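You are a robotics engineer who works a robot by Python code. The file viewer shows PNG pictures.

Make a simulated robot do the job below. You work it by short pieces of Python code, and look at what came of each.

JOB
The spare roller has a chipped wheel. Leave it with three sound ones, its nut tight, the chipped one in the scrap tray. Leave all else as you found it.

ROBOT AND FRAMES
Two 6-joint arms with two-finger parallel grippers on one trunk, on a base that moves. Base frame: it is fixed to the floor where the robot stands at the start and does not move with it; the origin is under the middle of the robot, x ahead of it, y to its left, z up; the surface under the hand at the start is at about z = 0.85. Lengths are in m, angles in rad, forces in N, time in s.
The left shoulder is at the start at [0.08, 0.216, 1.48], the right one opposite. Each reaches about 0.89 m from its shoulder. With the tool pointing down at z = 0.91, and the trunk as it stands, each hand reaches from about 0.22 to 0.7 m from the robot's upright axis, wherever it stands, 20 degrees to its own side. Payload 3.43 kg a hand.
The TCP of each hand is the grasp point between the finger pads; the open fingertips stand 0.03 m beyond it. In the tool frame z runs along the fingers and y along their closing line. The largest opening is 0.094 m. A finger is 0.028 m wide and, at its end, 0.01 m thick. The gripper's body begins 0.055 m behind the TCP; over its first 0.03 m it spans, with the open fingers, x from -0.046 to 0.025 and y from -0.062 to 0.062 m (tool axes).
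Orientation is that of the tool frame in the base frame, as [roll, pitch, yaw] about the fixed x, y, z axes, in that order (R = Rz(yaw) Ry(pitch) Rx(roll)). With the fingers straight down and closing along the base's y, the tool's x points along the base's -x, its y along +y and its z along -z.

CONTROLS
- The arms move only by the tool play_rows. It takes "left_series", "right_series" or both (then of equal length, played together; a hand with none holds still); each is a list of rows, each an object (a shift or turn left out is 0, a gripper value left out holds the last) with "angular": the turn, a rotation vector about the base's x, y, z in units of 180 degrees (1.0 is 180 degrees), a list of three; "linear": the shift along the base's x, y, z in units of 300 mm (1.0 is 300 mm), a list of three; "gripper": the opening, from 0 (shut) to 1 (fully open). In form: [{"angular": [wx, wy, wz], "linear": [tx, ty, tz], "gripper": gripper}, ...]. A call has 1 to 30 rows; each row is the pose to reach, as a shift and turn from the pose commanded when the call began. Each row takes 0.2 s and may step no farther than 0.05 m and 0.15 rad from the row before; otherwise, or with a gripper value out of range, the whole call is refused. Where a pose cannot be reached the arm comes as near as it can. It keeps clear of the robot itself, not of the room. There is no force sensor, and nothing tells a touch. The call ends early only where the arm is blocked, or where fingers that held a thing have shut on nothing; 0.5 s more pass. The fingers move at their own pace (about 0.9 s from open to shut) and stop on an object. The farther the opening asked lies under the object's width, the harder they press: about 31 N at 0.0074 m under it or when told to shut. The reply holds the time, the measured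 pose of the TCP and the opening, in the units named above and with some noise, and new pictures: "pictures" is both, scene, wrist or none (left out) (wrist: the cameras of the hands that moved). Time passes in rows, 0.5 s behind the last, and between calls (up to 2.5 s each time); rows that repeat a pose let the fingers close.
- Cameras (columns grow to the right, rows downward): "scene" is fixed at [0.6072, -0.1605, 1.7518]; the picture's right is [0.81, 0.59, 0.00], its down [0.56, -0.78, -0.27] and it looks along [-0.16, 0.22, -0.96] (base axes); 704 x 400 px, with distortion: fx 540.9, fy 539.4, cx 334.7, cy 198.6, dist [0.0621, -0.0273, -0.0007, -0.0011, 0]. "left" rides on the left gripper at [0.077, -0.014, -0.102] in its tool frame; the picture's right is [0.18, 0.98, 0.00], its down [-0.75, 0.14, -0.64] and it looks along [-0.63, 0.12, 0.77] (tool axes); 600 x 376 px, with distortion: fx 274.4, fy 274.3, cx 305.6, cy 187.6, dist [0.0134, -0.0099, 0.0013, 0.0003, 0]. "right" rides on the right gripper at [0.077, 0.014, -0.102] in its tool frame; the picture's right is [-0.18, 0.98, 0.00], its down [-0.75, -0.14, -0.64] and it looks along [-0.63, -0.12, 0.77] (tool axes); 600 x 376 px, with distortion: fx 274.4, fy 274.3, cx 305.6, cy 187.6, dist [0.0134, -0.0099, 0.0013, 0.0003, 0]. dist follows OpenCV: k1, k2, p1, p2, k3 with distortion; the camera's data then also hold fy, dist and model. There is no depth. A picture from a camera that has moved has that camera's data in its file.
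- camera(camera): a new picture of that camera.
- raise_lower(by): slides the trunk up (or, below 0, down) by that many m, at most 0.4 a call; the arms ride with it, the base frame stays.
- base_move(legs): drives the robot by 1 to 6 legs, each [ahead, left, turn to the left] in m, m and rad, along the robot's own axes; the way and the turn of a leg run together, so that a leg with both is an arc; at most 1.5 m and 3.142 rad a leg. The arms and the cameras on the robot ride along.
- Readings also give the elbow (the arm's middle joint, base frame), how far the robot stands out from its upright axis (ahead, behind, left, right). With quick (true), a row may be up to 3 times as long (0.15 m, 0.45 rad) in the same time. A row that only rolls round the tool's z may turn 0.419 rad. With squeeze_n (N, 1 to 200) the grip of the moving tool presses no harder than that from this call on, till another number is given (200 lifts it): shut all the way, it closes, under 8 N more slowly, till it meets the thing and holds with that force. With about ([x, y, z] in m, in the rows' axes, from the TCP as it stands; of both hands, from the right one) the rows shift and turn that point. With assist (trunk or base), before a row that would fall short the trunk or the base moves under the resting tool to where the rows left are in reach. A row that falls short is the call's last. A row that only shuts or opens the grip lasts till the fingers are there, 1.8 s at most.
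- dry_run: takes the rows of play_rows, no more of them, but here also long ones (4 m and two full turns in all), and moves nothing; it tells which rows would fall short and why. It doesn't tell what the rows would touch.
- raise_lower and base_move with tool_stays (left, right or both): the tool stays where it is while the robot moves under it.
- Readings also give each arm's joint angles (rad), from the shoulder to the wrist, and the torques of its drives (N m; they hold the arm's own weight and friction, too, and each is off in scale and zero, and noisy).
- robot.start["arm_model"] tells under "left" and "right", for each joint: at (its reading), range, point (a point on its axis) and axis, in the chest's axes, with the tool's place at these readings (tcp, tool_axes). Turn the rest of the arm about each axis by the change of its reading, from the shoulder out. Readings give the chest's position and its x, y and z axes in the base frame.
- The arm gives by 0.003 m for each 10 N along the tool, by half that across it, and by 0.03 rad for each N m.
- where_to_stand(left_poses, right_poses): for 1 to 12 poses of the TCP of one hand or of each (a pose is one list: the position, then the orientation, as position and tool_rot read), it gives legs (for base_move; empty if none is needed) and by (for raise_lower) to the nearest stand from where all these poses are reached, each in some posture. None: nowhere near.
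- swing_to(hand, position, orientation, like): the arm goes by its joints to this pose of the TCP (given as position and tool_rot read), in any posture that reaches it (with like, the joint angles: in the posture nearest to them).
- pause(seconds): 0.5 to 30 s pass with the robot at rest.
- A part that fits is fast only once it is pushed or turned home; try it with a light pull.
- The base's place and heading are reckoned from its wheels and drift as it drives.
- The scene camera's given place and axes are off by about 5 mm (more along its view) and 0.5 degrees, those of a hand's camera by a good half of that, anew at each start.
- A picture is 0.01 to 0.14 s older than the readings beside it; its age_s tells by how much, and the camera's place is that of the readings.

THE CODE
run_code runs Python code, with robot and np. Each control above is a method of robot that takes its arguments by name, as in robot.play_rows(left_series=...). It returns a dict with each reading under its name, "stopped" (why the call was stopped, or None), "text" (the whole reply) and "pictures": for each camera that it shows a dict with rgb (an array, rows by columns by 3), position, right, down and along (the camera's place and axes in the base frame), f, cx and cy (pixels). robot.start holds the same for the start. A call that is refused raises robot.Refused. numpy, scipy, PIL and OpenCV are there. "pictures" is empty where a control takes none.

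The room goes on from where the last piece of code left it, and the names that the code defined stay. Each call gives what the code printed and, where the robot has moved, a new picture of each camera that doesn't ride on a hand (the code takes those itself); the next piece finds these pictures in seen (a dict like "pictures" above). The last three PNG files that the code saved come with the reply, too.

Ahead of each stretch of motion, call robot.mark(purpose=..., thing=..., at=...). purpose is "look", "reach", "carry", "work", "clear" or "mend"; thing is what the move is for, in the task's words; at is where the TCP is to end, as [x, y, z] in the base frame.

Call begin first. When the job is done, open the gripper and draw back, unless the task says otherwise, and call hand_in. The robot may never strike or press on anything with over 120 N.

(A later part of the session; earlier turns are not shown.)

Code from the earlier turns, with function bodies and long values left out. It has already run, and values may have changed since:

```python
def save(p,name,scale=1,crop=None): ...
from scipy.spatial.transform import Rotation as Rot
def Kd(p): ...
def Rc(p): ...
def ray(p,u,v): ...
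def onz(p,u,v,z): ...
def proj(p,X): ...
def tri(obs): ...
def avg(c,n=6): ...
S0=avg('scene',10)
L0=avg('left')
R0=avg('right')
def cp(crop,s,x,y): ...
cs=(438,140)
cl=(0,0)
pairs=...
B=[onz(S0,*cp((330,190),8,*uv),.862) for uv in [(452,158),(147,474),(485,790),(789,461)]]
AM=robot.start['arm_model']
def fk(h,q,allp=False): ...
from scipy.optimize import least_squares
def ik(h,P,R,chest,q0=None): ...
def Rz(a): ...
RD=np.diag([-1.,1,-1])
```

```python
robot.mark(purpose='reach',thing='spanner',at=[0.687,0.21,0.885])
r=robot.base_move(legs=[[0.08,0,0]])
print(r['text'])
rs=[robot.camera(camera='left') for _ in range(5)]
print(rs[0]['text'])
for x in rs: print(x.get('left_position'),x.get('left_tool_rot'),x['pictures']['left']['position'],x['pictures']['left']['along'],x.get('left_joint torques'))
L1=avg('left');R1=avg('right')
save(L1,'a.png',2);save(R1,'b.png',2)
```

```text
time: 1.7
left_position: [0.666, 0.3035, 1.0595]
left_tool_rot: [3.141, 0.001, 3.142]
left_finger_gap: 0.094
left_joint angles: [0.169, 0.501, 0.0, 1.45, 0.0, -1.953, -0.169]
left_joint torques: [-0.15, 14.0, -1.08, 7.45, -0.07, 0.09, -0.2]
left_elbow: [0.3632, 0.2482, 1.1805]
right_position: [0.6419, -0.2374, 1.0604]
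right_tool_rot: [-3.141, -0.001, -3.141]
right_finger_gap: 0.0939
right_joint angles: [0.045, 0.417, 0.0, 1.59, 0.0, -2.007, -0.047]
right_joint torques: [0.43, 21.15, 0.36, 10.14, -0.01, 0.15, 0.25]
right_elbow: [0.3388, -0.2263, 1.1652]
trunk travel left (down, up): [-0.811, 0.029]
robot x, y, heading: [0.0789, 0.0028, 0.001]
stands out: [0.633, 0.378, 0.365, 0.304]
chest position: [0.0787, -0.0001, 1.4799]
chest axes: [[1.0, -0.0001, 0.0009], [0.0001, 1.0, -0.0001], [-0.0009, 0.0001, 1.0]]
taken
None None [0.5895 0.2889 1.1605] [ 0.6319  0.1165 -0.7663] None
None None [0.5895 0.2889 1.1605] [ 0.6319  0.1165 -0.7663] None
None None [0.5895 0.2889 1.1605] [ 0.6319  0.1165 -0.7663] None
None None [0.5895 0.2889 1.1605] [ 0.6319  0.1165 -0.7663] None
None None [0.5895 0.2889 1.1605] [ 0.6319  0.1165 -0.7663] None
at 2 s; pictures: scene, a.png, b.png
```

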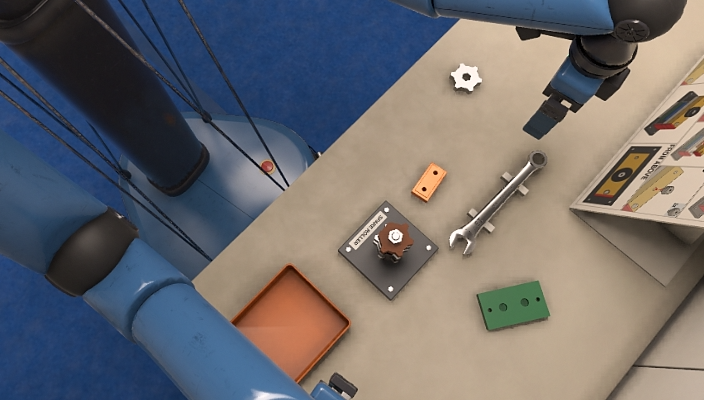

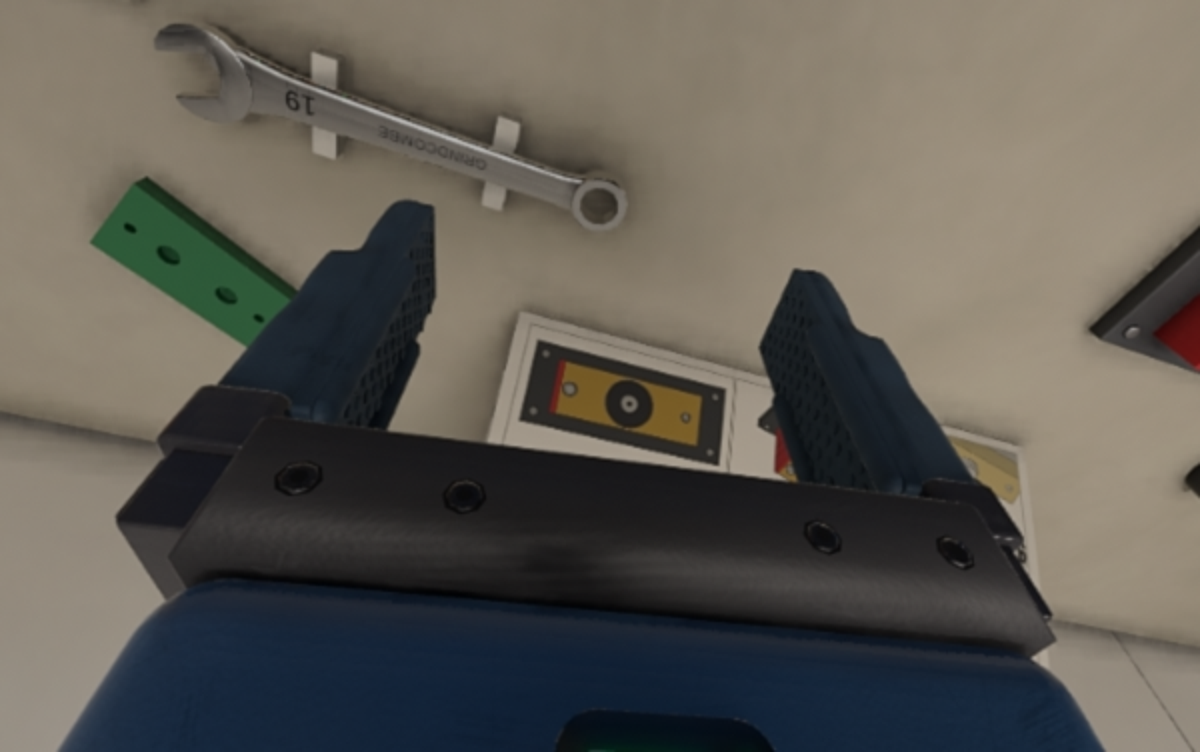

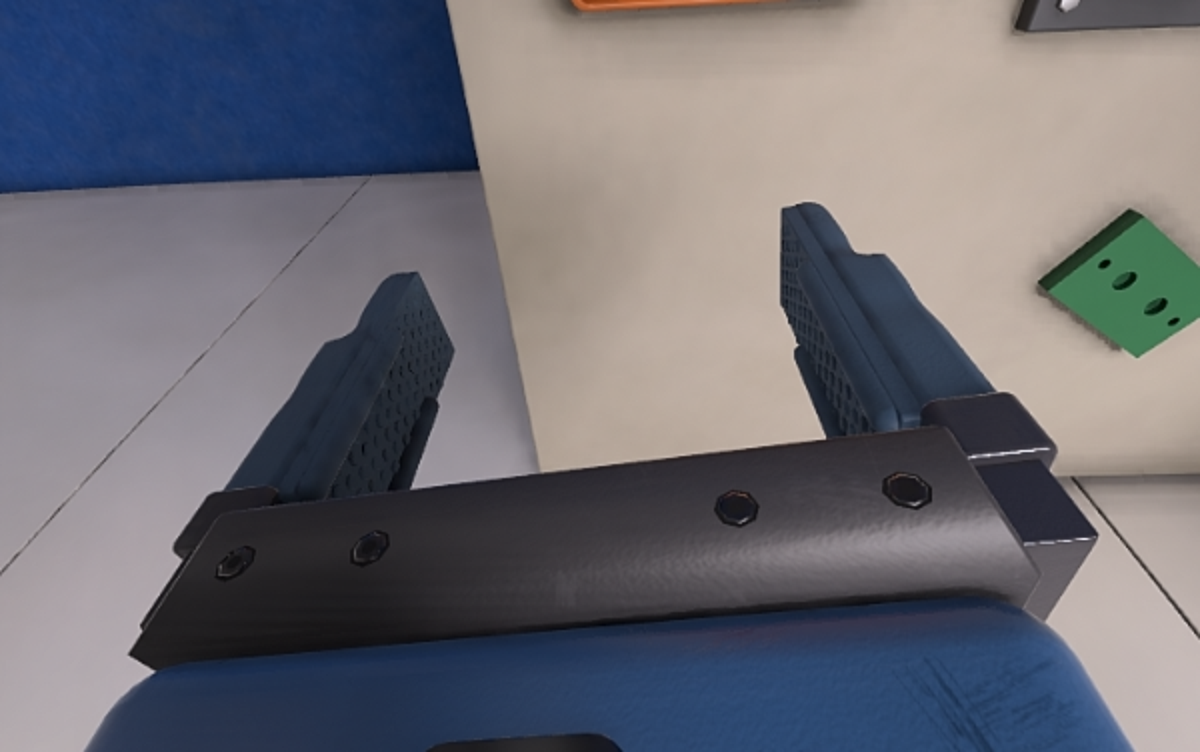

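```python
save(L1,'a.png',5,(60,0,330,180))
S1=avg('scene',10)
save(S1,'b.png',24,(375,217,417,259))
for h,p in (('left',L1),('right',R1)):
    Rt=Rot.from_euler('xyz',r[h+'_tool_rot']).as_matrix()
    print(Rt.T@(p['position']-np.array(r[h+'_position'])),'\n',Rt.T@Rc(p))
    P,RR=fk(h,r[h+'_joint angles']);print(P+r['chest position'],r[h+'_position'])
for h,p in (('left',L0),('right',R0)):
    s=robot.start
    Rt=Rot.from_euler('xyz',s[h+'_tool_rot']).as_matrix()
    print(Rt.T@(p['position']-np.array(s[h+'_position'])),'\n',Rt.T@Rc(p))
    P,RR=fk(h,s[h+'_joint angles']);print(P+s['chest position'],s[h+'_position'])
```

```text
[ 0.0764 -0.0145 -0.1011] 
 [[ 0.1818 -0.754  -0.6312]
 [ 0.9833  0.1402  0.1158]
 [ 0.0012 -0.6417  0.767 ]]
[0.6658 0.3021 1.0587] [0.666, 0.3035, 1.0595]
[ 0.0777  0.0138 -0.1012] 
 [[-0.1849 -0.7518 -0.6329]
 [ 0.9828 -0.1425 -0.1177]
 [-0.0017 -0.6437  0.7652]]
[ 0.642  -0.2375  1.0595] [0.6419, -0.2374, 1.0604]
[ 0.0756 -0.0149 -0.1022] 
 [[ 0.1831 -0.7558 -0.6287]
 [ 0.9831  0.1402  0.1178]
 [-0.0009 -0.6396  0.7687]]
[0.5872 0.3035 1.06  ] [0.5873, 0.3036, 1.0579]
[ 0.0768  0.0139 -0.1024] 
 [[-0.1845 -0.7515 -0.6335]
 [ 0.9828 -0.1427 -0.1169]
 [-0.0026 -0.6441  0.7649]]
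[ 0.563  -0.2372  1.0602] [0.5642, -0.2387, 1.0581]
at 2 s; pictures: a.png, b.png
```

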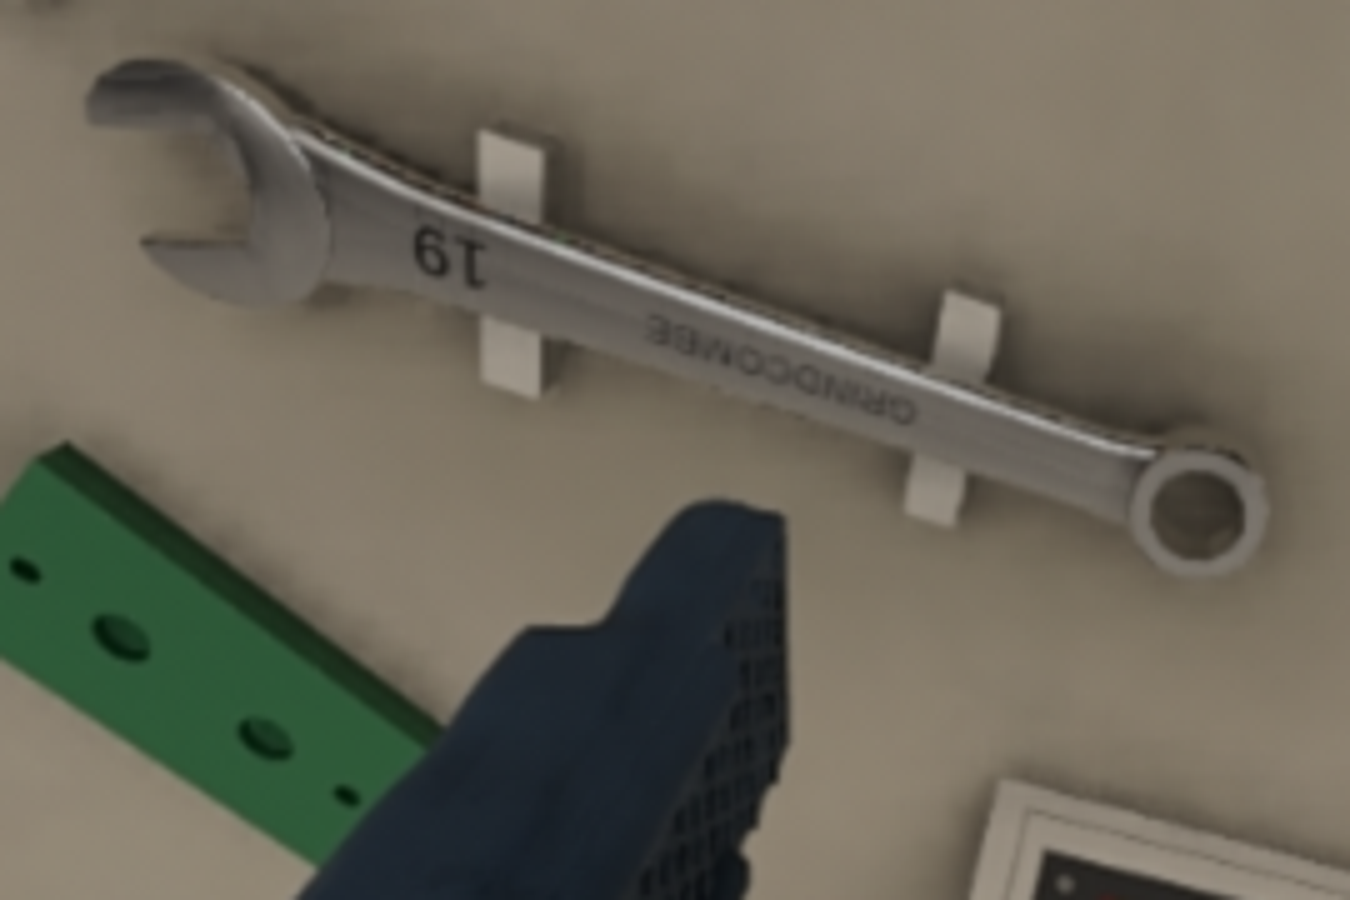

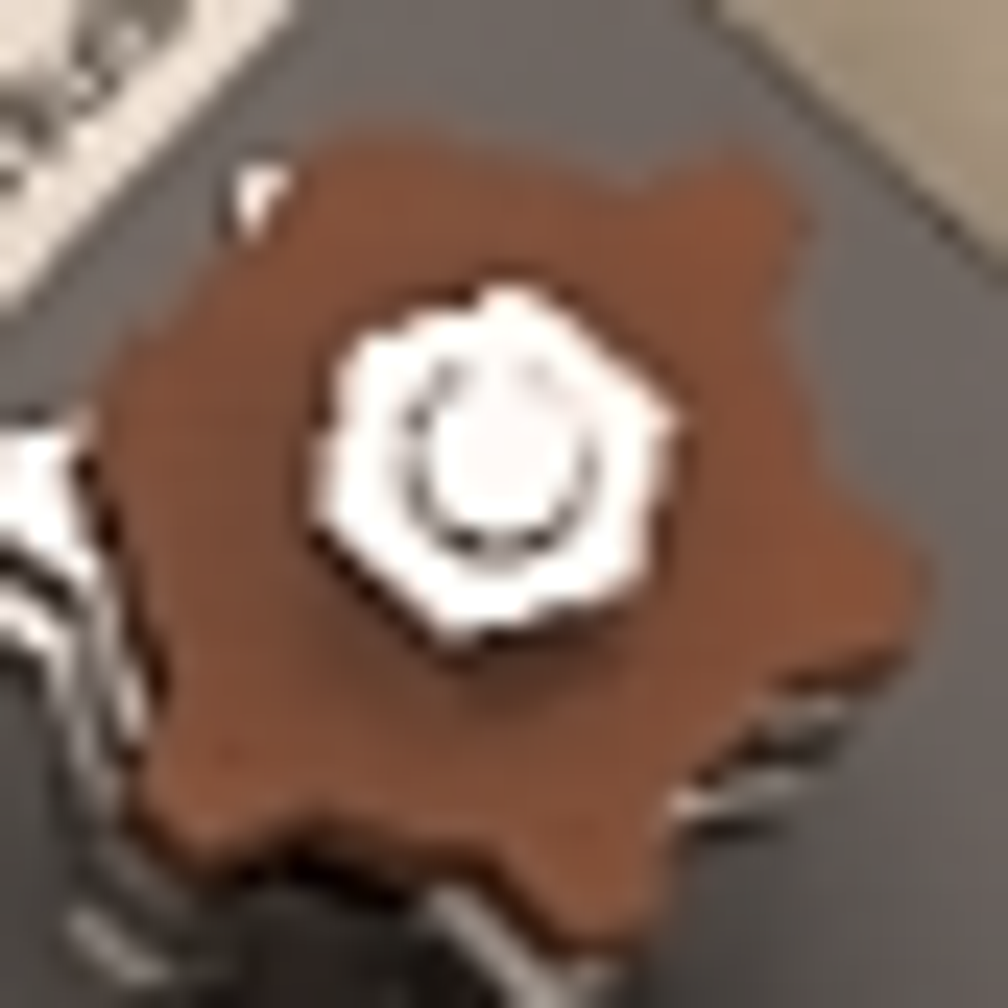

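```python
l1={'ring':(1199,513),'rest2 far corner':(905,513),'rest2 far corner b':(956,528),'rest2 near corner a':(946,290),'rest2 near corner b':(1001,306),'rest1 near a':(479,130),'rest1 near b':(545,149),'tip1':(88,122),'tip2':(141,243)}
for n,c in l1.items():
    print(n,*tri([(L1,*cp((60,0),5,*c)),(L0,*cp(cl,5,*pairs[n][1]))]))
cn=[onz(S1,*cp((375,217),24,*c),.96) for c in [(520,280),(682,408),(645,585),(460,642),(308,505),(345,340)]]
c0=np.mean(cn,0);print(c0,[np.degrees(np.arctan2(*(c-c0)[1::-1])).round(1) for c in cn],[np.linalg.norm(c-c0).round(4) for c in cn])
from scipy.spatial.transform import Slerp
from scipy.ndimage import gaussian_filter1d
def ori(yaw,tilt=0.): # degrees; tilt>0: fingers lean ahead
    return Rz(np.radians(yaw))@Rot.from_euler('y',-np.radians(tilt)).as_matrix()@RD
cmd={'left':[np.array([0.6660,0.3030,1.0594]),RD.copy(),1.0],'right':[np.array([0.6418,-0.2380,1.0594]),RD.copy(),1.0]}
LOG=[]
def plan(h,wps,n=None,v=0.04,w=0.125,smooth=0.015,ease=True):
    # wps: list of (pos,R,grip); returns function of s in [0,1] and the row count
    P=[cmd[h][0]];R=[cmd[h][1]];G=[cmd[h][2]]
    for p,r_,g in wps:
        P.append(P[-1] if p is None else np.array(p,float));R.append(R[-1] if r_ is None else r_);G.append(G[-1] if g is None else g)
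    d=[max(np.linalg.norm(P[i+1]-P[i])/v,Rot.from_matrix(R[i+1]@R[i].T).magnitude()/w,1e-3) for i in range(len(wps))]
    T=np.r_[0,np.cumsum(d)];tot=T[-1];T=T/tot
    sl=Slerp(T,Rot.from_matrix(R));P=np.array(P)
    def f(s):
        s=min(max(s,0),1)
        lin=lambda t:np.array([np.interp(t,T,P[:,k]) for k in range(3)])
        hw=min(s,1-s,smooth/v/tot)
        return lin(np.linspace(s-hw,s+hw,15)).mean(1),sl(s).as_matrix(),float(np.interp(s,T,G))
    return f,int(np.ceil(tot+(1.5 if ease else 0)))
def sprof(n,ease=True):
    if not ease or n<3: return np.arange(1,n+1)/n
    vv=np.minimum(1,np.minimum(np.arange(n)+1,n-np.arange(n))/2.3);return np.cumsum(vv)/vv.sum()
def rows_of(h,poses):
    p0,r0,_=cmd[h]
    return [{'linear':((p-p0)/0.3).tolist(),'angular':(Rot.from_matrix(r_@r0.T).as_rotvec()/np.pi).tolist(),'gripper':float(np.clip(g,0,1))} for p,r_,g in poses]
def yawof(R): return np.degrees(np.arctan2(-R[0,1],R[1,1]))
def play(ps,dry=False,quiet=False,**kw):
    global last
    a={h+'_series':rows_of(h,ps[h]) for h in ps}
    if dry:
        print(len(list(a.values())[0]),robot.dry_run(**a)['text']);return
    r=robot.play_rows(**a,**kw);last=r
    for h in ps: cmd[h]=[ps[h][-1][0].copy(),ps[h][-1][1].copy(),ps[h][-1][2]]
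    LOG.append(({h:[np.copy(x) for x in cmd[h]] for h in cmd},r))
    if r['stopped']: print('STOPPED',r['text'])
    if not quiet:
        for h in ps: rep(h,r)
    return r
def rep(h,r):
    Rm=Rot.from_euler('xyz',r[h+'_tool_rot']).as_matrix();P,RR=fk(h,r[h+'_joint angles'])
    print(h,'t',r['time'],'cmd',cmd[h][0],'yaw %.1f'%yawof(cmd[h][1]),'err mm',((np.array(r[h+'_position'])-cmd[h][0])*1e3).round(1),'fk',((P+r['chest position']-cmd[h][0])*1e3).round(1),'rot deg',np.degrees(Rot.from_matrix(Rm@cmd[h][1].T).as_rotvec()).round(2),'gap',r[h+'_finger_gap'],'\n   q',r[h+'_joint angles'],'tau',r[h+'_joint torques'],'chest',r['chest position'])
def go(left=None,right=None,n=None,v=0.04,w=0.125,smooth=0.015,ease=True,dry=False,**kw):
    F={h:plan(h,x,v=v,w=w,smooth=smooth,ease=ease) for h,x in (('left',left),('right',right)) if x}
    n=n or max(x[1] for x in F.values())
    return play({h:[F[h][0](s) for s in sprof(n,ease)] for h in F},dry=dry,**kw)
PICS={}
def snap(c,name):
    p=robot.camera(camera=c)['pictures'][c];p['cam']=c
    if c!='scene': p['cmd']=[np.copy(x) for x in cmd[c]];p['read']=last
    PICS[name]=p;return p
dirR=np.array([np.cos(np.radians(70)),np.sin(np.radians(70)),0])
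OBS=np.array([.583,.027,1.03])-0.085*dirR
go(left=[([.689,.217,.97],ori(-98),.55)],right=[(OBS,ori(70,25),None)],dry=True)
```

```text
ring [0.7108 0.3036 0.8685] [array([-0.5, -0.1]), array([0.5, 0.1])]
rest2 far corner [0.7252 0.2392 0.863 ] [array([-0.4, -0. ]), array([0.4, 0. ])]
rest2 far corner b [0.728  0.2506 0.8601] [array([-0.1, -0. ]), array([0.1, 0. ])]
rest2 near corner a [0.6771 0.2451 0.8608] [array([-0.9, -0.2]), array([0.8, 0.1])]
rest2 near corner b [0.6789 0.257  0.858 ] [array([-0., -0.]), array([0., 0.])]
rest1 near a [0.6647 0.1569 0.8606] [array([-0.2, -0. ]), array([0.2, 0. ])]
rest1 near b [0.6664 0.1679 0.8581] [array([-0.1, -0. ]), array([0.1, 0. ])]
tip1 [0.676  0.0856 0.8624] [array([0.3, 0. ]), array([-0.3,  0. ])]
tip2 [0.6945 0.0932 0.8691] [array([0.1, 0. ]), array([-0.1,  0. ])]
[0.5823 0.0274 0.96  ] [np.float64(115.9), np.float64(51.5), np.float64(-5.0), np.float64(-65.9), np.float64(-130.1), np.float64(175.7)] [np.float64(0.0116), np.float64(0.0123), np.float64(0.0121), np.float64(0.0118), np.float64(0.0119), np.float64(0.0118)]
16 every row is in reach
at 2 s; pictures: scene
```

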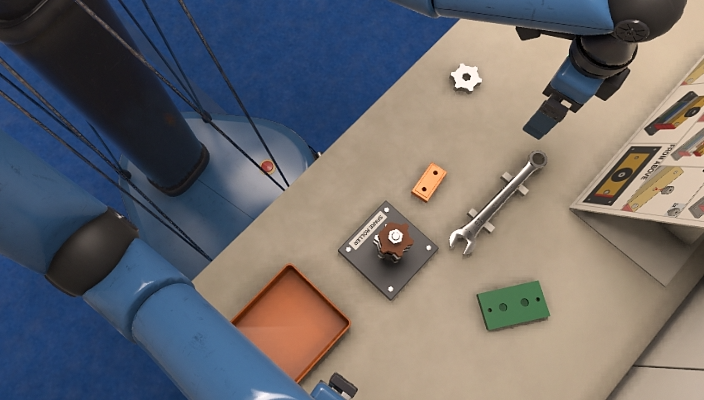

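```python
robot.mark(purpose='reach',thing='spanner',at=[0.696,0.217,0.884])
r=go(left=[([.696,.217,.97],ori(-98),.55)],right=[(OBS,ori(70,25),None)])
L2=snap('left','L2');R2=snap('right','R2')
save(L2,'a.png',2);save(R2,'b.png',2)
```

```text
left t 5.2 cmd [0.696 0.217 0.97 ] yaw -98.0 err mm [ 4.1 -0.9 -0.6] fk [ 2.3 -0.1  0.7] rot deg [-0.08  0.22 -0.12] gap 0.0526 
   q [0.002, 0.546, 0.0, 1.093, 0.002, -1.642, -1.714] tau [-0.57, 15.17, -0.97, 7.36, 0.0, 0.15, -0.15] chest [0.08, 0.0005, 1.4811]
right t 5.2 cmd [ 0.5539 -0.0529  1.03  ] yaw 70.0 err mm [0.9 1.5 0.3] fk [0.6 0.9 1.7] rot deg [-0.35 -0.07  0.02] gap 0.0939 
   q [-0.223, 0.089, 0.0, 1.897, 0.363, -1.73, -0.895] tau [0.3, 13.7, 0.58, 10.71, 0.49, 0.29, 0.14] chest [0.08, 0.0005, 1.4811]
at 5 s; pictures: scene, a.png, b.png
```

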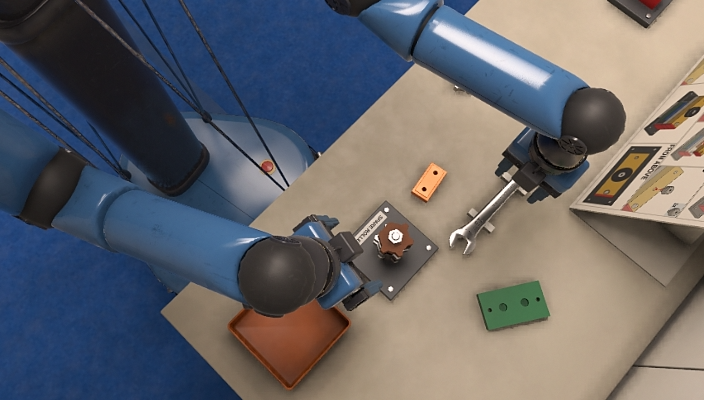

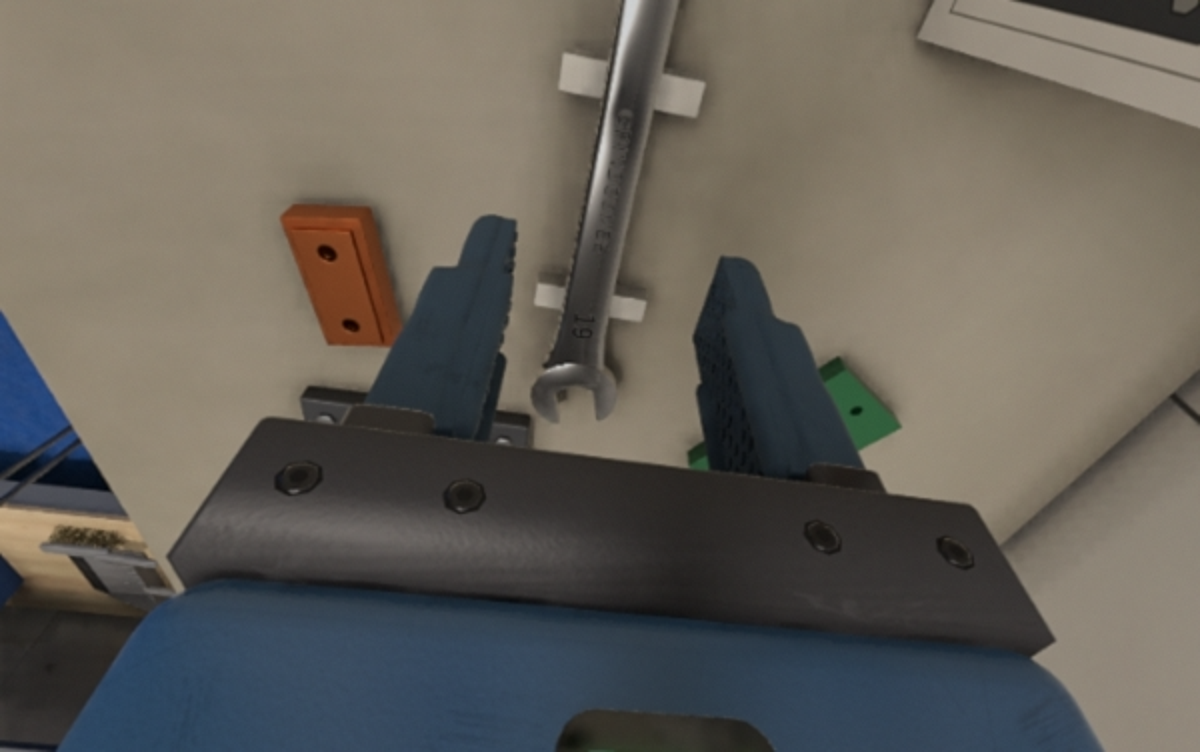

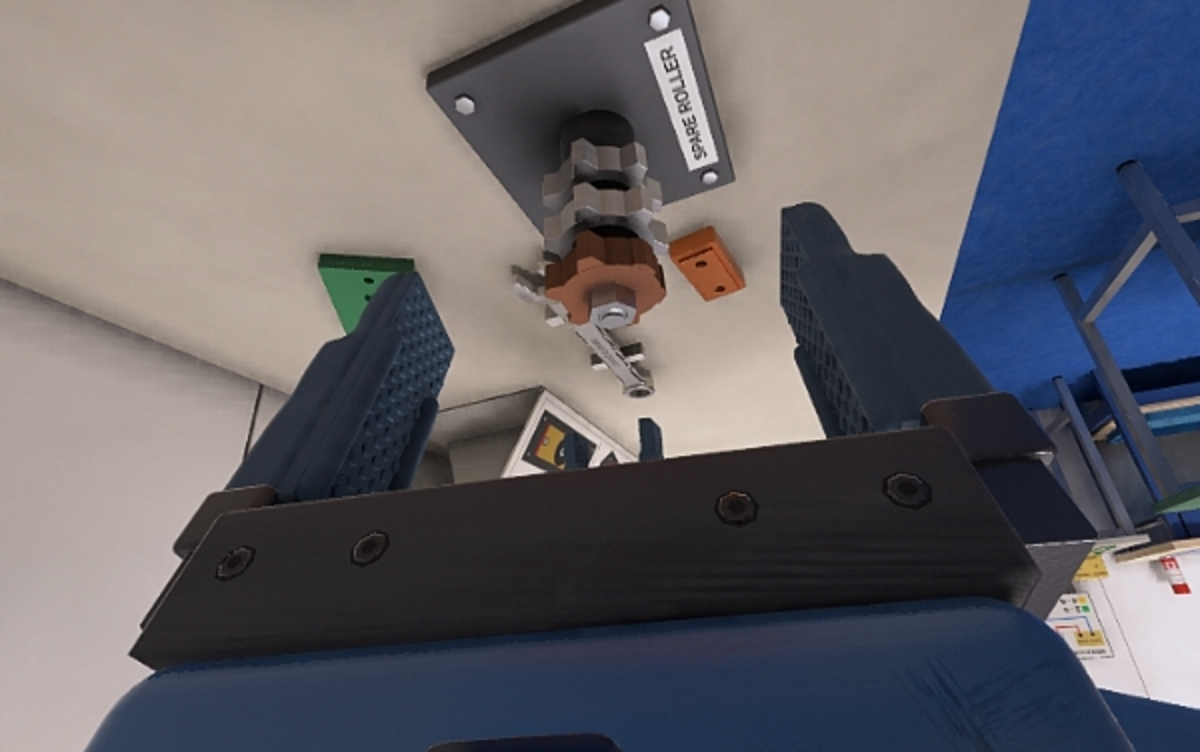

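```python
save(R2,'a.png',9,(250,45,355,175))
save(R2,'b.png',5,(150,0,390,210))
save(L2,'c.png',5,(130,10,370,230))
```

```text
at 5 s; pictures: a.png, b.png, c.png
```

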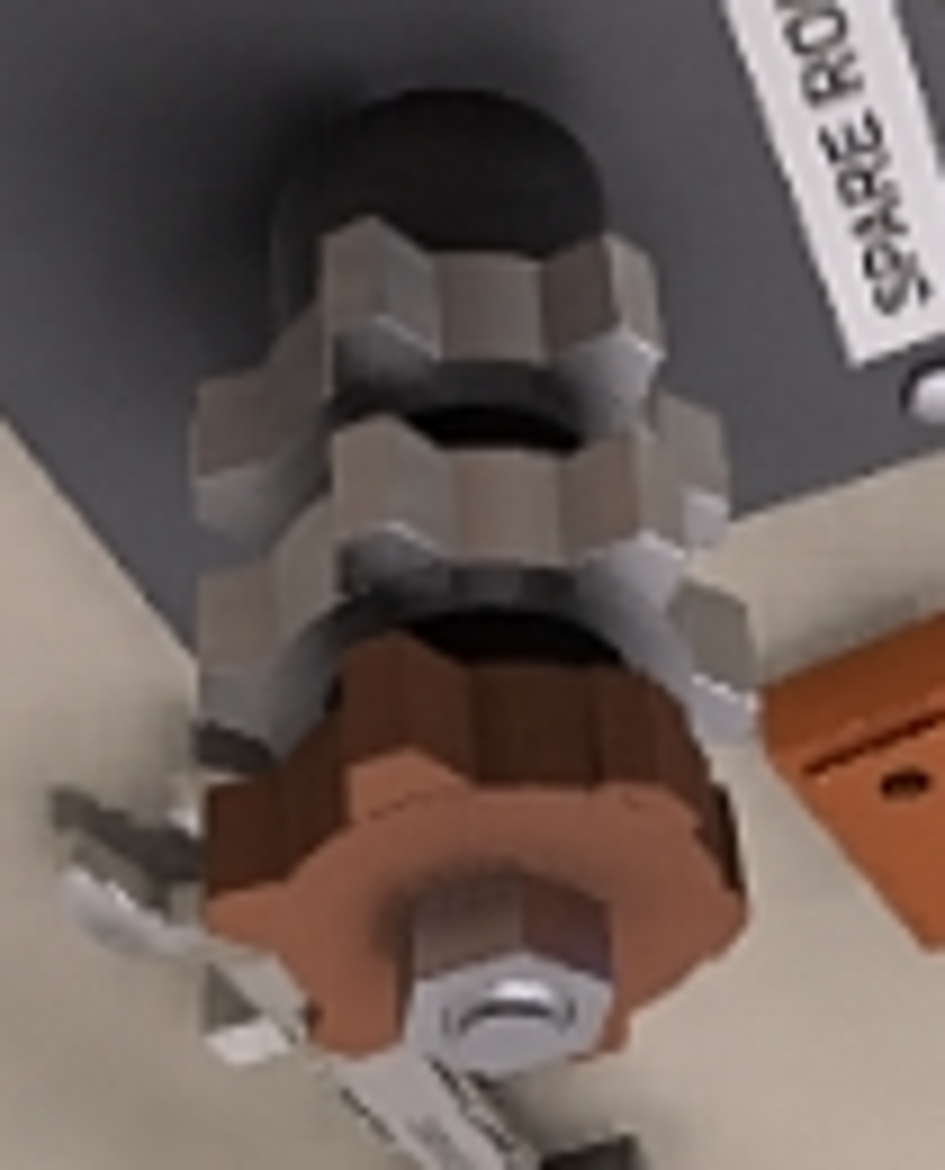

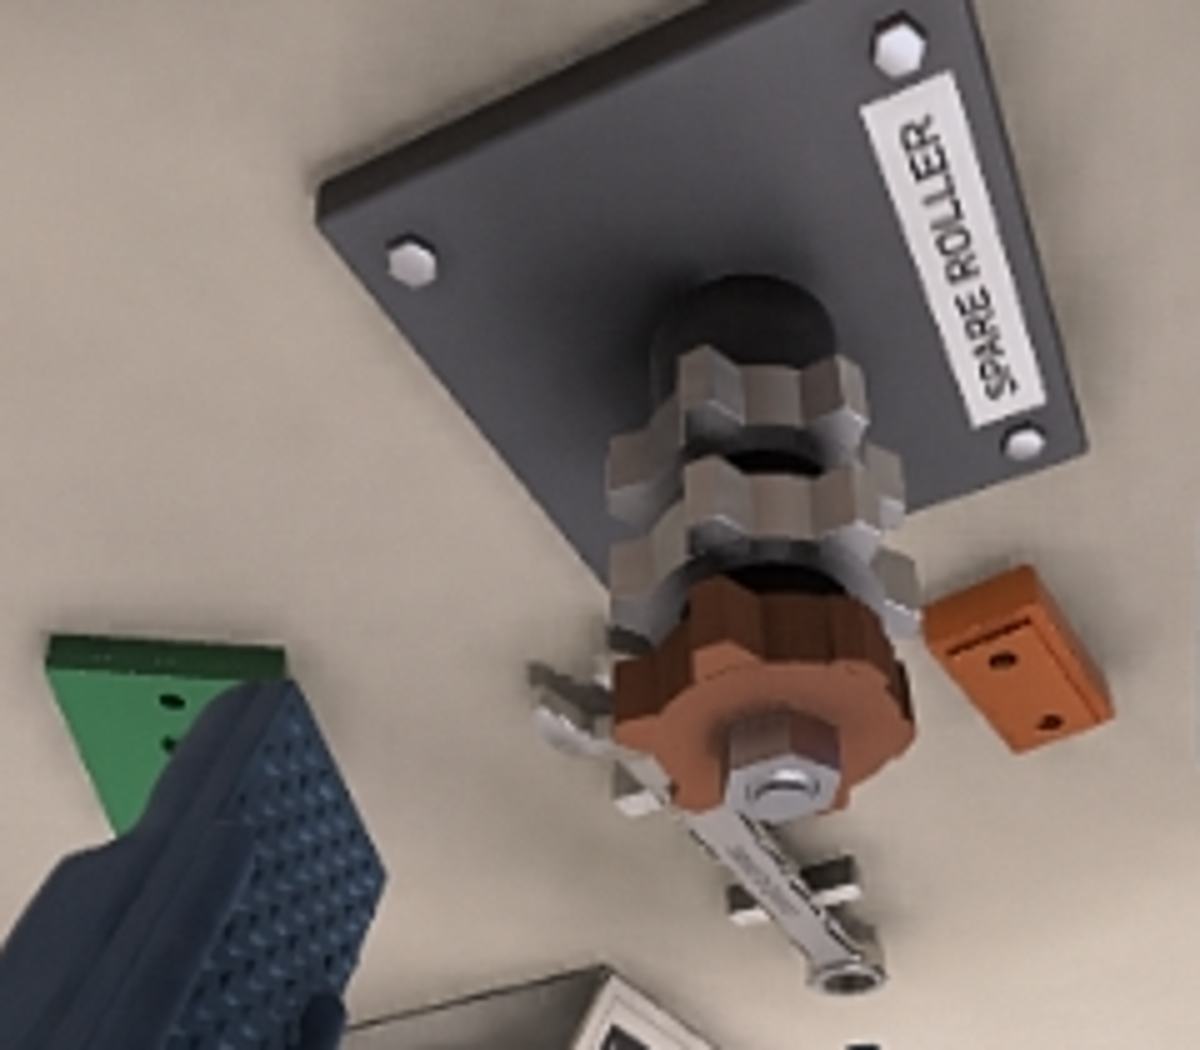

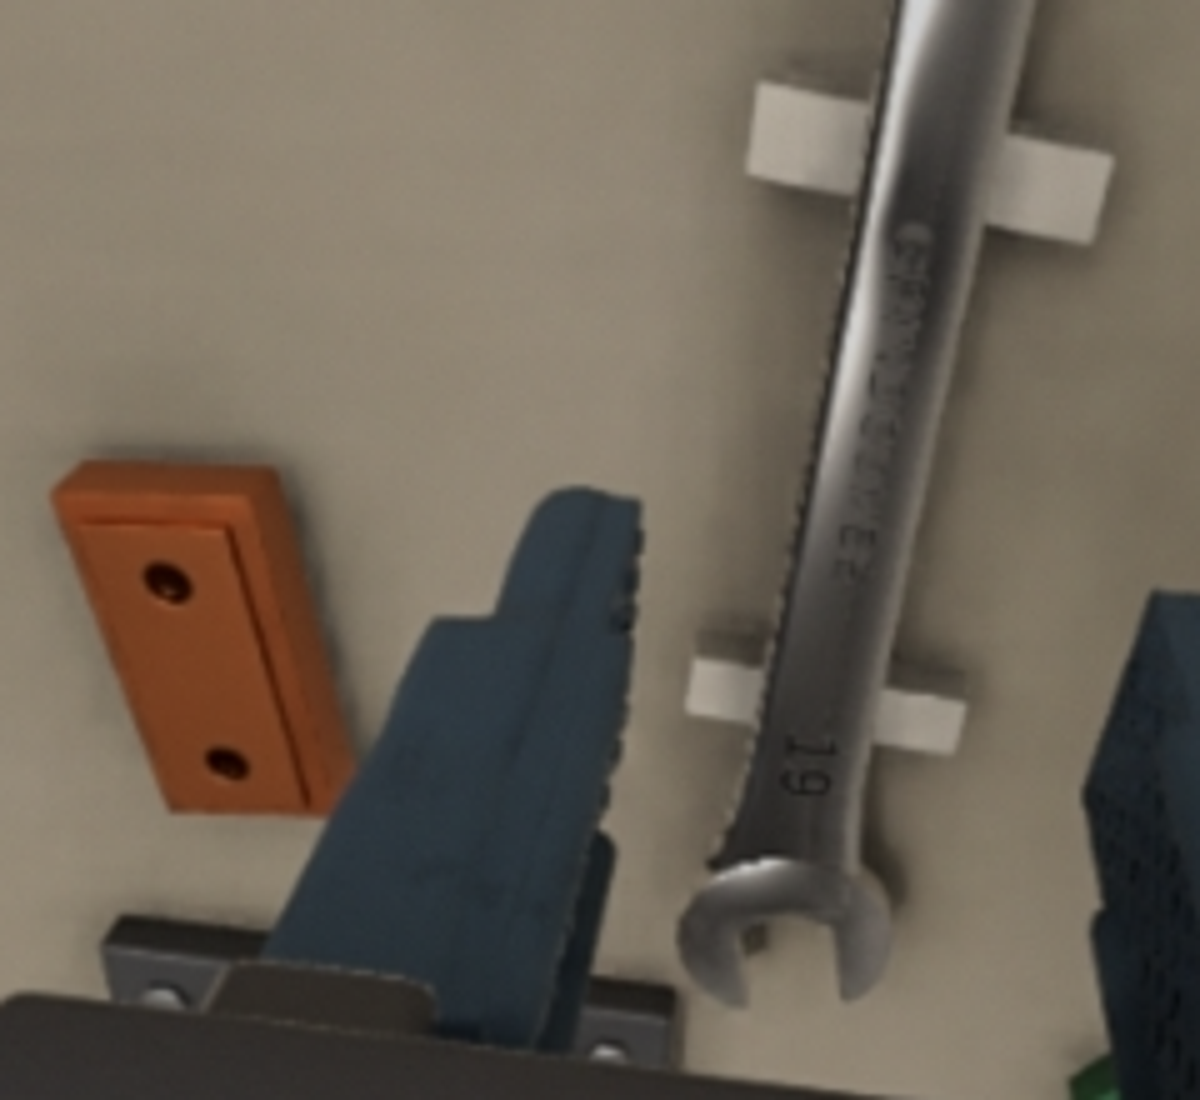

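```python
save(R0,'a.png',5,(370,60,600,240))
save(R1,'b.png',5,(370,0,600,190))
save(S0,'c.png',6,(400,150,570,340))
```

```text
at 5 s; pictures: a.png, b.png, c.png
```

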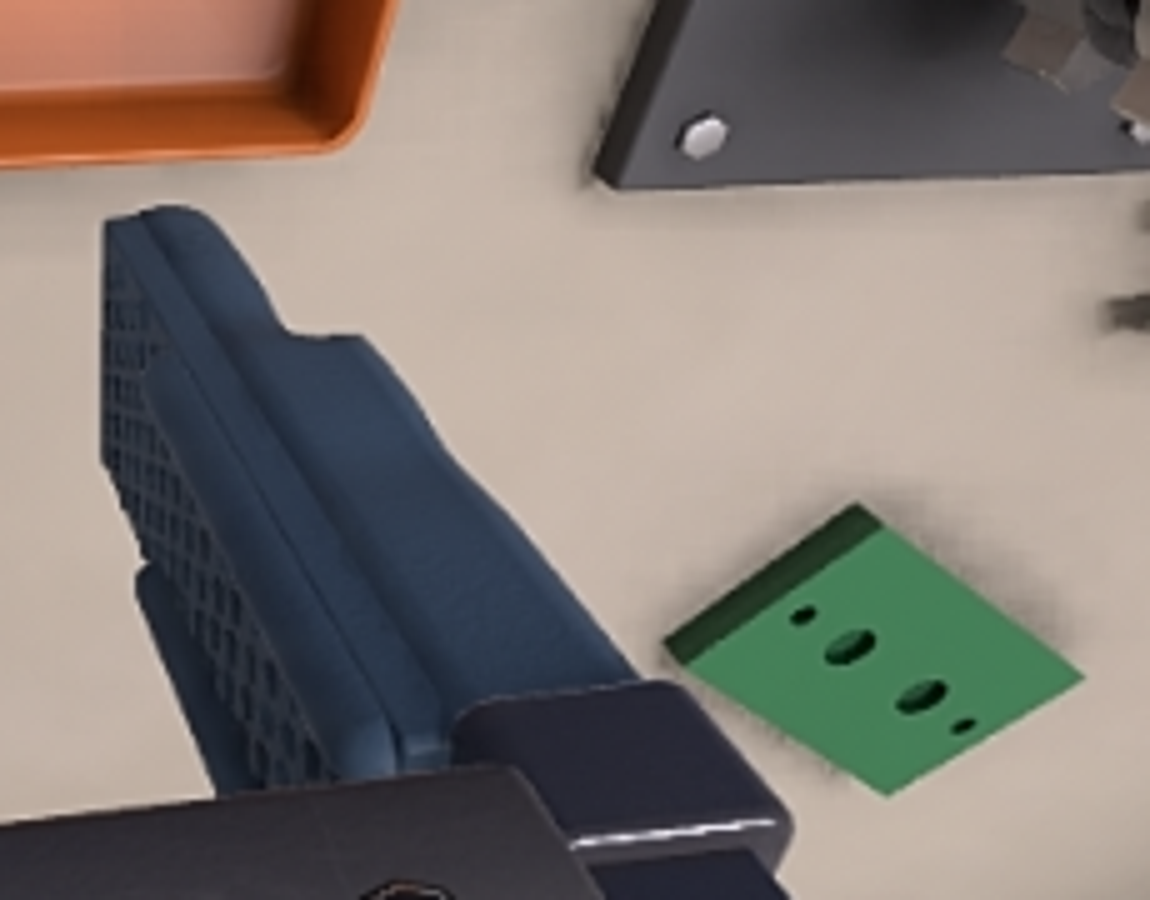

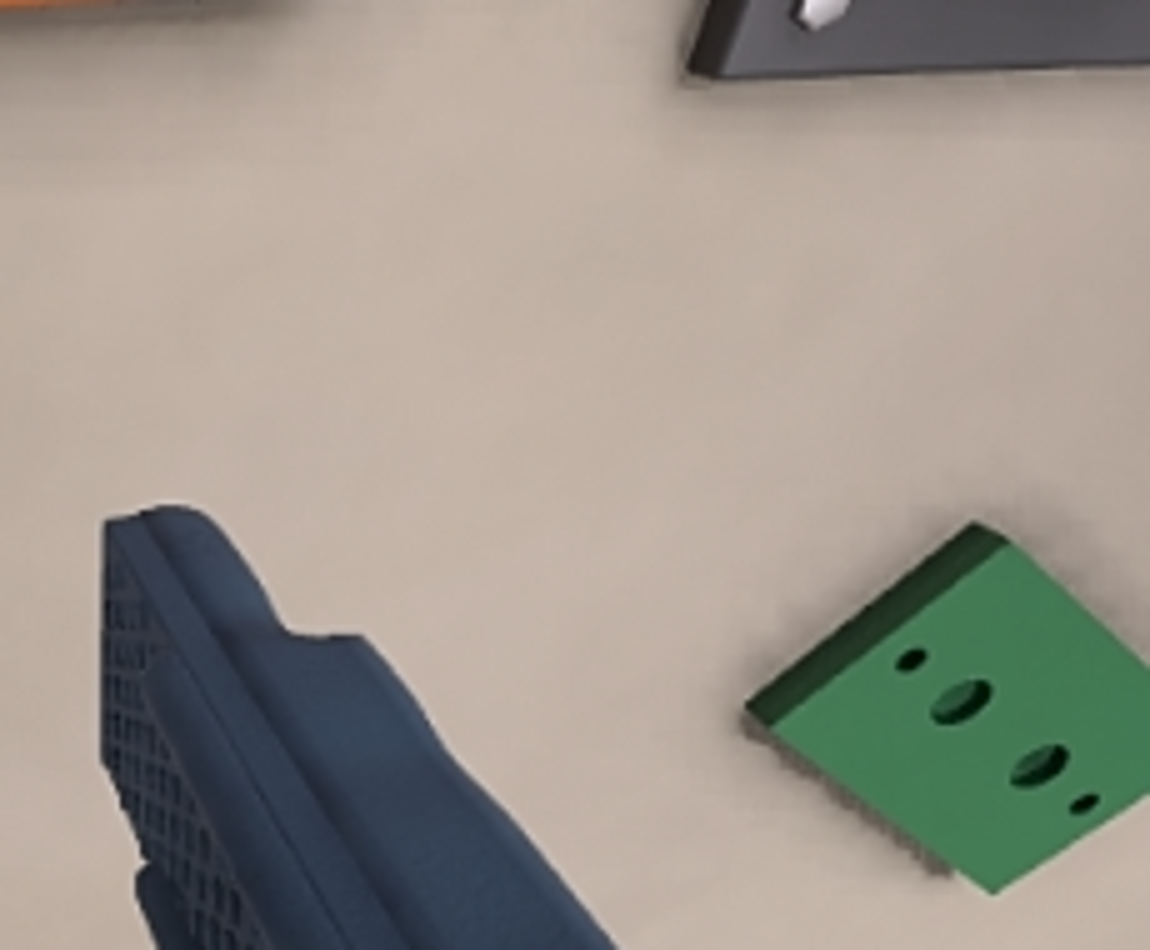

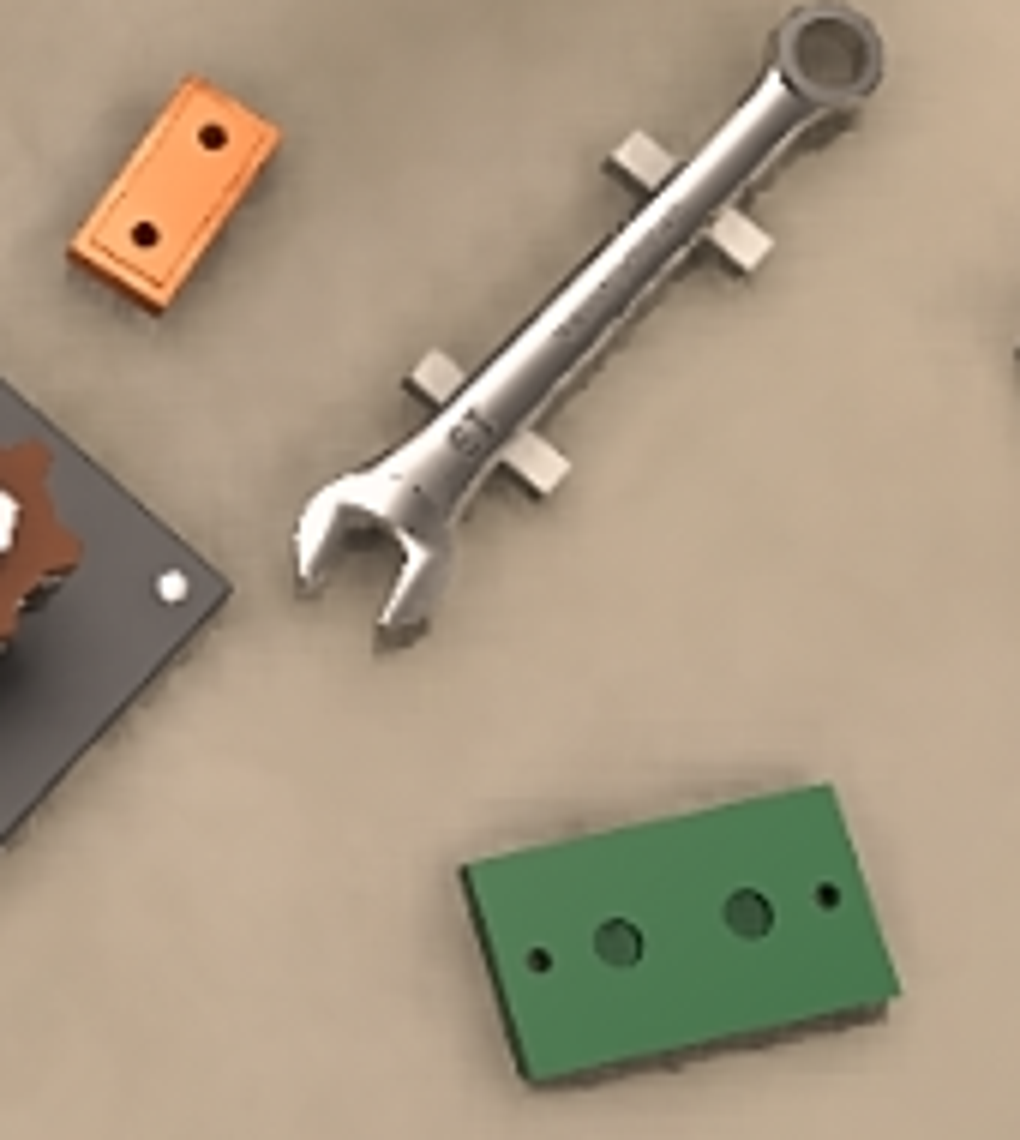

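```python
for n,p,c in [('S0',S0,'scene'),('L0',L0,'left'),('L1',L1,'left'),('R0',R0,'right'),('R1',R1,'right')]: p['cam']=c;PICS[n]=p
OB=[]
def add(pic,crop,s,**pts):
    for k,v in pts.items(): OB.append((pic,k,*cp(crop,s,*v)))
add('S0',(330,190),8,bNL=(452,158),bNR=(147,474),bFR=(485,790),bFL=(789,461),cNL=(447,83),cFR=(486,880),cFL=(871,463),nut=(525,369))
add('S0',(400,150),6,oA=(145,234),oB=(212,136),gs1=(539,960),gb1=(618,942),gb2=(748,914),gs2=(828,895))
add('S0',(438,140),9,ring=(902,168),r2na=(578,325),r2nb=(614,286),r2fa=(786,494),r2fb=(820,456),r1na=(274,655),r1nb=(309,615),r1fa=(479,829),r1fb=(515,789))
add('L0',(0,0),5,oA=(698,106),oB=(900,146),bFL=(360,358),cFL=(443,427),ring=(1441,806),r2fa=(1189,802),r2fb=(1236,811),r2na=(1221,635),r2nb=(1274,646),r1na=(830,522),r1nb=(886,533),gs1=(429,843))
add('L1',(60,0),5,ring=(1199,513),r2fa=(905,513),r2fb=(956,528),r2na=(946,290),r2nb=(1001,306),r1na=(479,130),r1nb=(545,149),r1fa=(482,382),r1fb=(541,400),gs1=(25,570),gb1=(121,638),gb2=(266,738),gs2=(346,796))
add('L2',(130,10),5,oB=(167,583),oA=(227,763),r2nb=(760,81),r2na=(747,173),r2fb=(1114,156),r2fa=(1091,244),r1nb=(694,657),r1na=(686,712),r1fb=(966,702),r1fa=(953,754),cNL=(103,943),cFL=(675,1014))
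add('L2',(0,0),2,gs2=(855.5,410.5))
add('R0',(370,60),5,bFR=(705,137),cFR=(616,190),gs1=(803,616),gb1=(849,647),gb2=(921,696),gs2=(963,726))
add('R1',(370,0),5,cFR=(719,80),gs1=(911,660),gb1=(961,702),gb2=(1039,766),gs2=(1084,803))
add('R2',(150,0),5,bFR=(412,265),bNR=(899,50),bNL=(1024,443),cFR=(316,223),cNL=(1089,451),oA=(1002,660),oB=(1050,722),gs1=(172,702),ring=(847,979))
add('R2',(250,45),9,nut=(510,1014))
# gripper features, seen from each hand camera (2x pixels), fingers fully open
GF={'left':dict(b2m=(298,478),b1m=(463.5,496),b1p=(822,537),b2p=(955,551.5),nm=(433.5,206),fm=(436,296),np=(795,269),fp=(759,348)),
    'right':dict(b2m=(234,562.5),b1m=(369.5,547),b1p=(736.5,508),b2p=(908,490),nm=(417,272),fm=(455,350),np=(781.5,207.5),fp=(780,304))}
MOUNT={}
for h,ps in (('left',[(L0,robot.start),(L2,L2['read'])]),('right',[(R0,robot.start),(R2,R2['read'])])):
    sg=1 if h=='left' else -1
    M=np.array([[.183*sg,-.7535,-.6315],[.983,.1412*sg,.117*sg],[0,-.642,.7665]]);u,s_,vt=np.linalg.svd(M)
    MOUNT[h]=(np.array([.0767,-.0142*sg,-.1018]),u@vt)
def pert(p,*ds):
    q=dict(p);R=Rc(p);o=np.array(p['position'],float)
    for d in ds: o=o+R@d[:3];R=R@Rot.from_rotvec(d[3:]).as_matrix()
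    q['position']=o;q['right'],q['down'],q['along']=R.T;return q
def toolcam(h,d):
    q=dict(PICS['L0']);q['position']=MOUNT[h][0];q['right'],q['down'],q['along']=MOUNT[h][1].T;return pert(q,d)
def BA(verbose=True):
    global CAL,PT,PD,GG
    names=sorted({o[1] for o in OB});pics=sorted({o[0] for o in OB if PICS[o[0]]['cam']!='scene'})
    X0=[tri([(PICS[o[0]],o[2],o[3]) for o in OB if o[1]==n])[0] for n in names]
    g0=np.array([.025,-.06,.02,.038,.013,.03])
    x0=np.r_[np.zeros(18+6*len(pics)),g0,np.ravel(X0)]
    byp={p:[o for o in OB if o[0]==p] for p in {o[0] for o in OB}}
    def un(x):
        C=dict(zip(('scene','left','right'),x[:18].reshape(3,6)));k=18+6*len(pics)
        return C,dict(zip(pics,x[18:k].reshape(-1,6))),x[k:k+6],dict(zip(names,x[k+6:].reshape(-1,3)))
    def f(x,show=False):
        C,D,g,X=un(x);res=[]
        for pn,ob in byp.items():
            p=PICS[pn];q=pert(p,D.get(pn,np.zeros(6)),C[p['cam']])
            e=proj(q,np.array([X[o[1]] for o in ob]))-np.array([o[2:] for o in ob]);res+=list(e.ravel()/.3)
            if show: print(pn,'rms %.2f'%np.sqrt((e**2).mean()),[(o[1],ee.round(1)) for o,ee in zip(ob,e) if abs(ee).max()>.7],(D[pn]*1e3).round(1) if pn in D else '')
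        G=dict(b2m=[g[0],-g[3],g[1]],b1m=[g[0],-g[2],g[1]],b1p=[g[0],g[2],g[1]],b2p=[g[0],g[3],g[1]],nm=[g[4],-.047,g[5]],fm=[-g[4],-.047,g[5]],np=[g[4],.047,g[5]],fp=[-g[4],.047,g[5]])
        for h in GF:
            e=proj(toolcam(h,C[h]),np.array([G[k] for k in GF[h]]))-np.array([cp((0,0),2,*v) for v in GF[h].values()])
            res+=list((e/np.array([.3]*4+[.8]*4)[:,None]).ravel())
            if show: print(h,e.round(1).tolist())
            res+=list(C[h]/([.003]*3+[.005]*3))
        res+=list(C['scene']/[.005,.005,.01,.009,.009,.009])+[(g[0]-.025)/.002,(g[5]-.03)/.001]
        for d in D.values(): res+=list(d/([.0008]*3+[.002]*3))
        for grp in (['bNL','bNR','bFR','bFL'],['cNL','cFR','cFL'],['r1na','r1nb','r1fa','r1fb','r2na','r2nb','r2fa','r2fb'],['gs1','gs2','gb1','gb2']):
            z=np.array([X[k][2] for k in grp]);res+=list((z-z.mean())/.0002)
        return np.array(res)
    s=least_squares(f,x0,x_scale=.001,loss='soft_l1',f_scale=2,max_nfev=30)
    CAL,PD,GG,PT=un(s.x)
    if verbose:
        f(s.x,True);sd=np.sqrt(np.diag(np.linalg.inv(s.jac.T@s.jac)))
        for i,k in enumerate(CAL): print(k,(CAL[k]*1e3).round(1),(sd[6*i:6*i+6]*1e3).round(1))
        print(GG)
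        for k in PT: print(k,PT[k])
def cal(n):
    p=PICS[n];return pert(p,PD.get(n,np.zeros(6)),CAL[p['cam']])
BA()
print(np.mean([PT[k] for k in ['bNL','bNR','bFR','bFL']],0))
```

```text
L0 rms 0.33 [('r2na', array([0.8, 0.2]))] [ 0.3 -0.2 -1.   0.5 -0.1 -0.3]
L1 rms 0.19 [] [-0.5 -0.2 -0.   0.8  0.2 -1. ]
S0 rms 0.19 [] 
R2 rms 0.14 [] [-0.9 -0.4  0.1 -0.7 -0.8  2.4]
L2 rms 0.24 [] [ 0.5  0.4 -0.4 -1.6  0.5  0.5]
R0 rms 0.09 [] [ 0.7 -0.9 -0.6  2.9  1.3 -0.4]
R1 rms 0.05 [] [ 0.   0.2  0.1 -0.4 -0.1  0.2]
left [[-0.1, -0.1], [0.1, 0.0], [-0.0, -0.2], [-0.0, 0.3], [0.4, 0.0], [0.2, 1.1], [-0.7, -0.4], [-0.6, -0.3]]
right [[0.0, 0.0], [-0.0, 0.3], [0.1, -0.1], [-0.1, -0.1], [0.5, -0.4], [0.1, 0.6], [-0.4, 0.9], [-0.2, -0.8]]
scene [ 5.2  2.5  6.1 -3.2  5.6  3. ] [3.8 3.  2.6 3.3 4.2 1.8]
left [-0.1  0.5  0.1 -4.9  0.9 -0. ] [0.2 0.8 0.9 2.4 1.7 1.1]
right [ 3.2  0.   2.   0.7 -3.5 -3.4] [0.3 0.7 0.9 2.3 1.6 1. ]
[ 0.0244 -0.064   0.0212  0.0387  0.0135  0.0286]
bFL [0.6454 0.067  0.8637]
bFR [ 0.6323 -0.0257  0.8637]
bNL [0.5524 0.0798 0.8636]
bNR [ 0.5393 -0.0127  0.8636]
cFL [0.6596 0.0773 0.8598]
cFR [ 0.6428 -0.0394  0.8599]
cNL [0.5419 0.094  0.8599]
gb1 [0.7937 0.0558 0.8618]
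gb2 [0.8174 0.0826 0.8618]
gs1 [0.7791 0.0395 0.8617]
gs2 [0.8321 0.0991 0.8618]
nut [0.5924 0.0275 0.9648]
oA [0.5841 0.1466 0.867 ]
oB [0.5838 0.1825 0.8671]
r1fa [0.7154 0.1499 0.8604]
r1fb [0.7169 0.1613 0.8603]
r1na [0.6665 0.1567 0.8603]
r1nb [0.6679 0.1683 0.8601]
r2fa [0.7283 0.239  0.8604]
r2fb [0.7298 0.2505 0.8602]
r2na [0.679  0.2458 0.8602]
r2nb [0.6806 0.2572 0.86  ]
ring [0.7123 0.304  0.8692]
[0.5923 0.0271 0.8636]
at 5 s; pictures: none, as the robot has not moved
```

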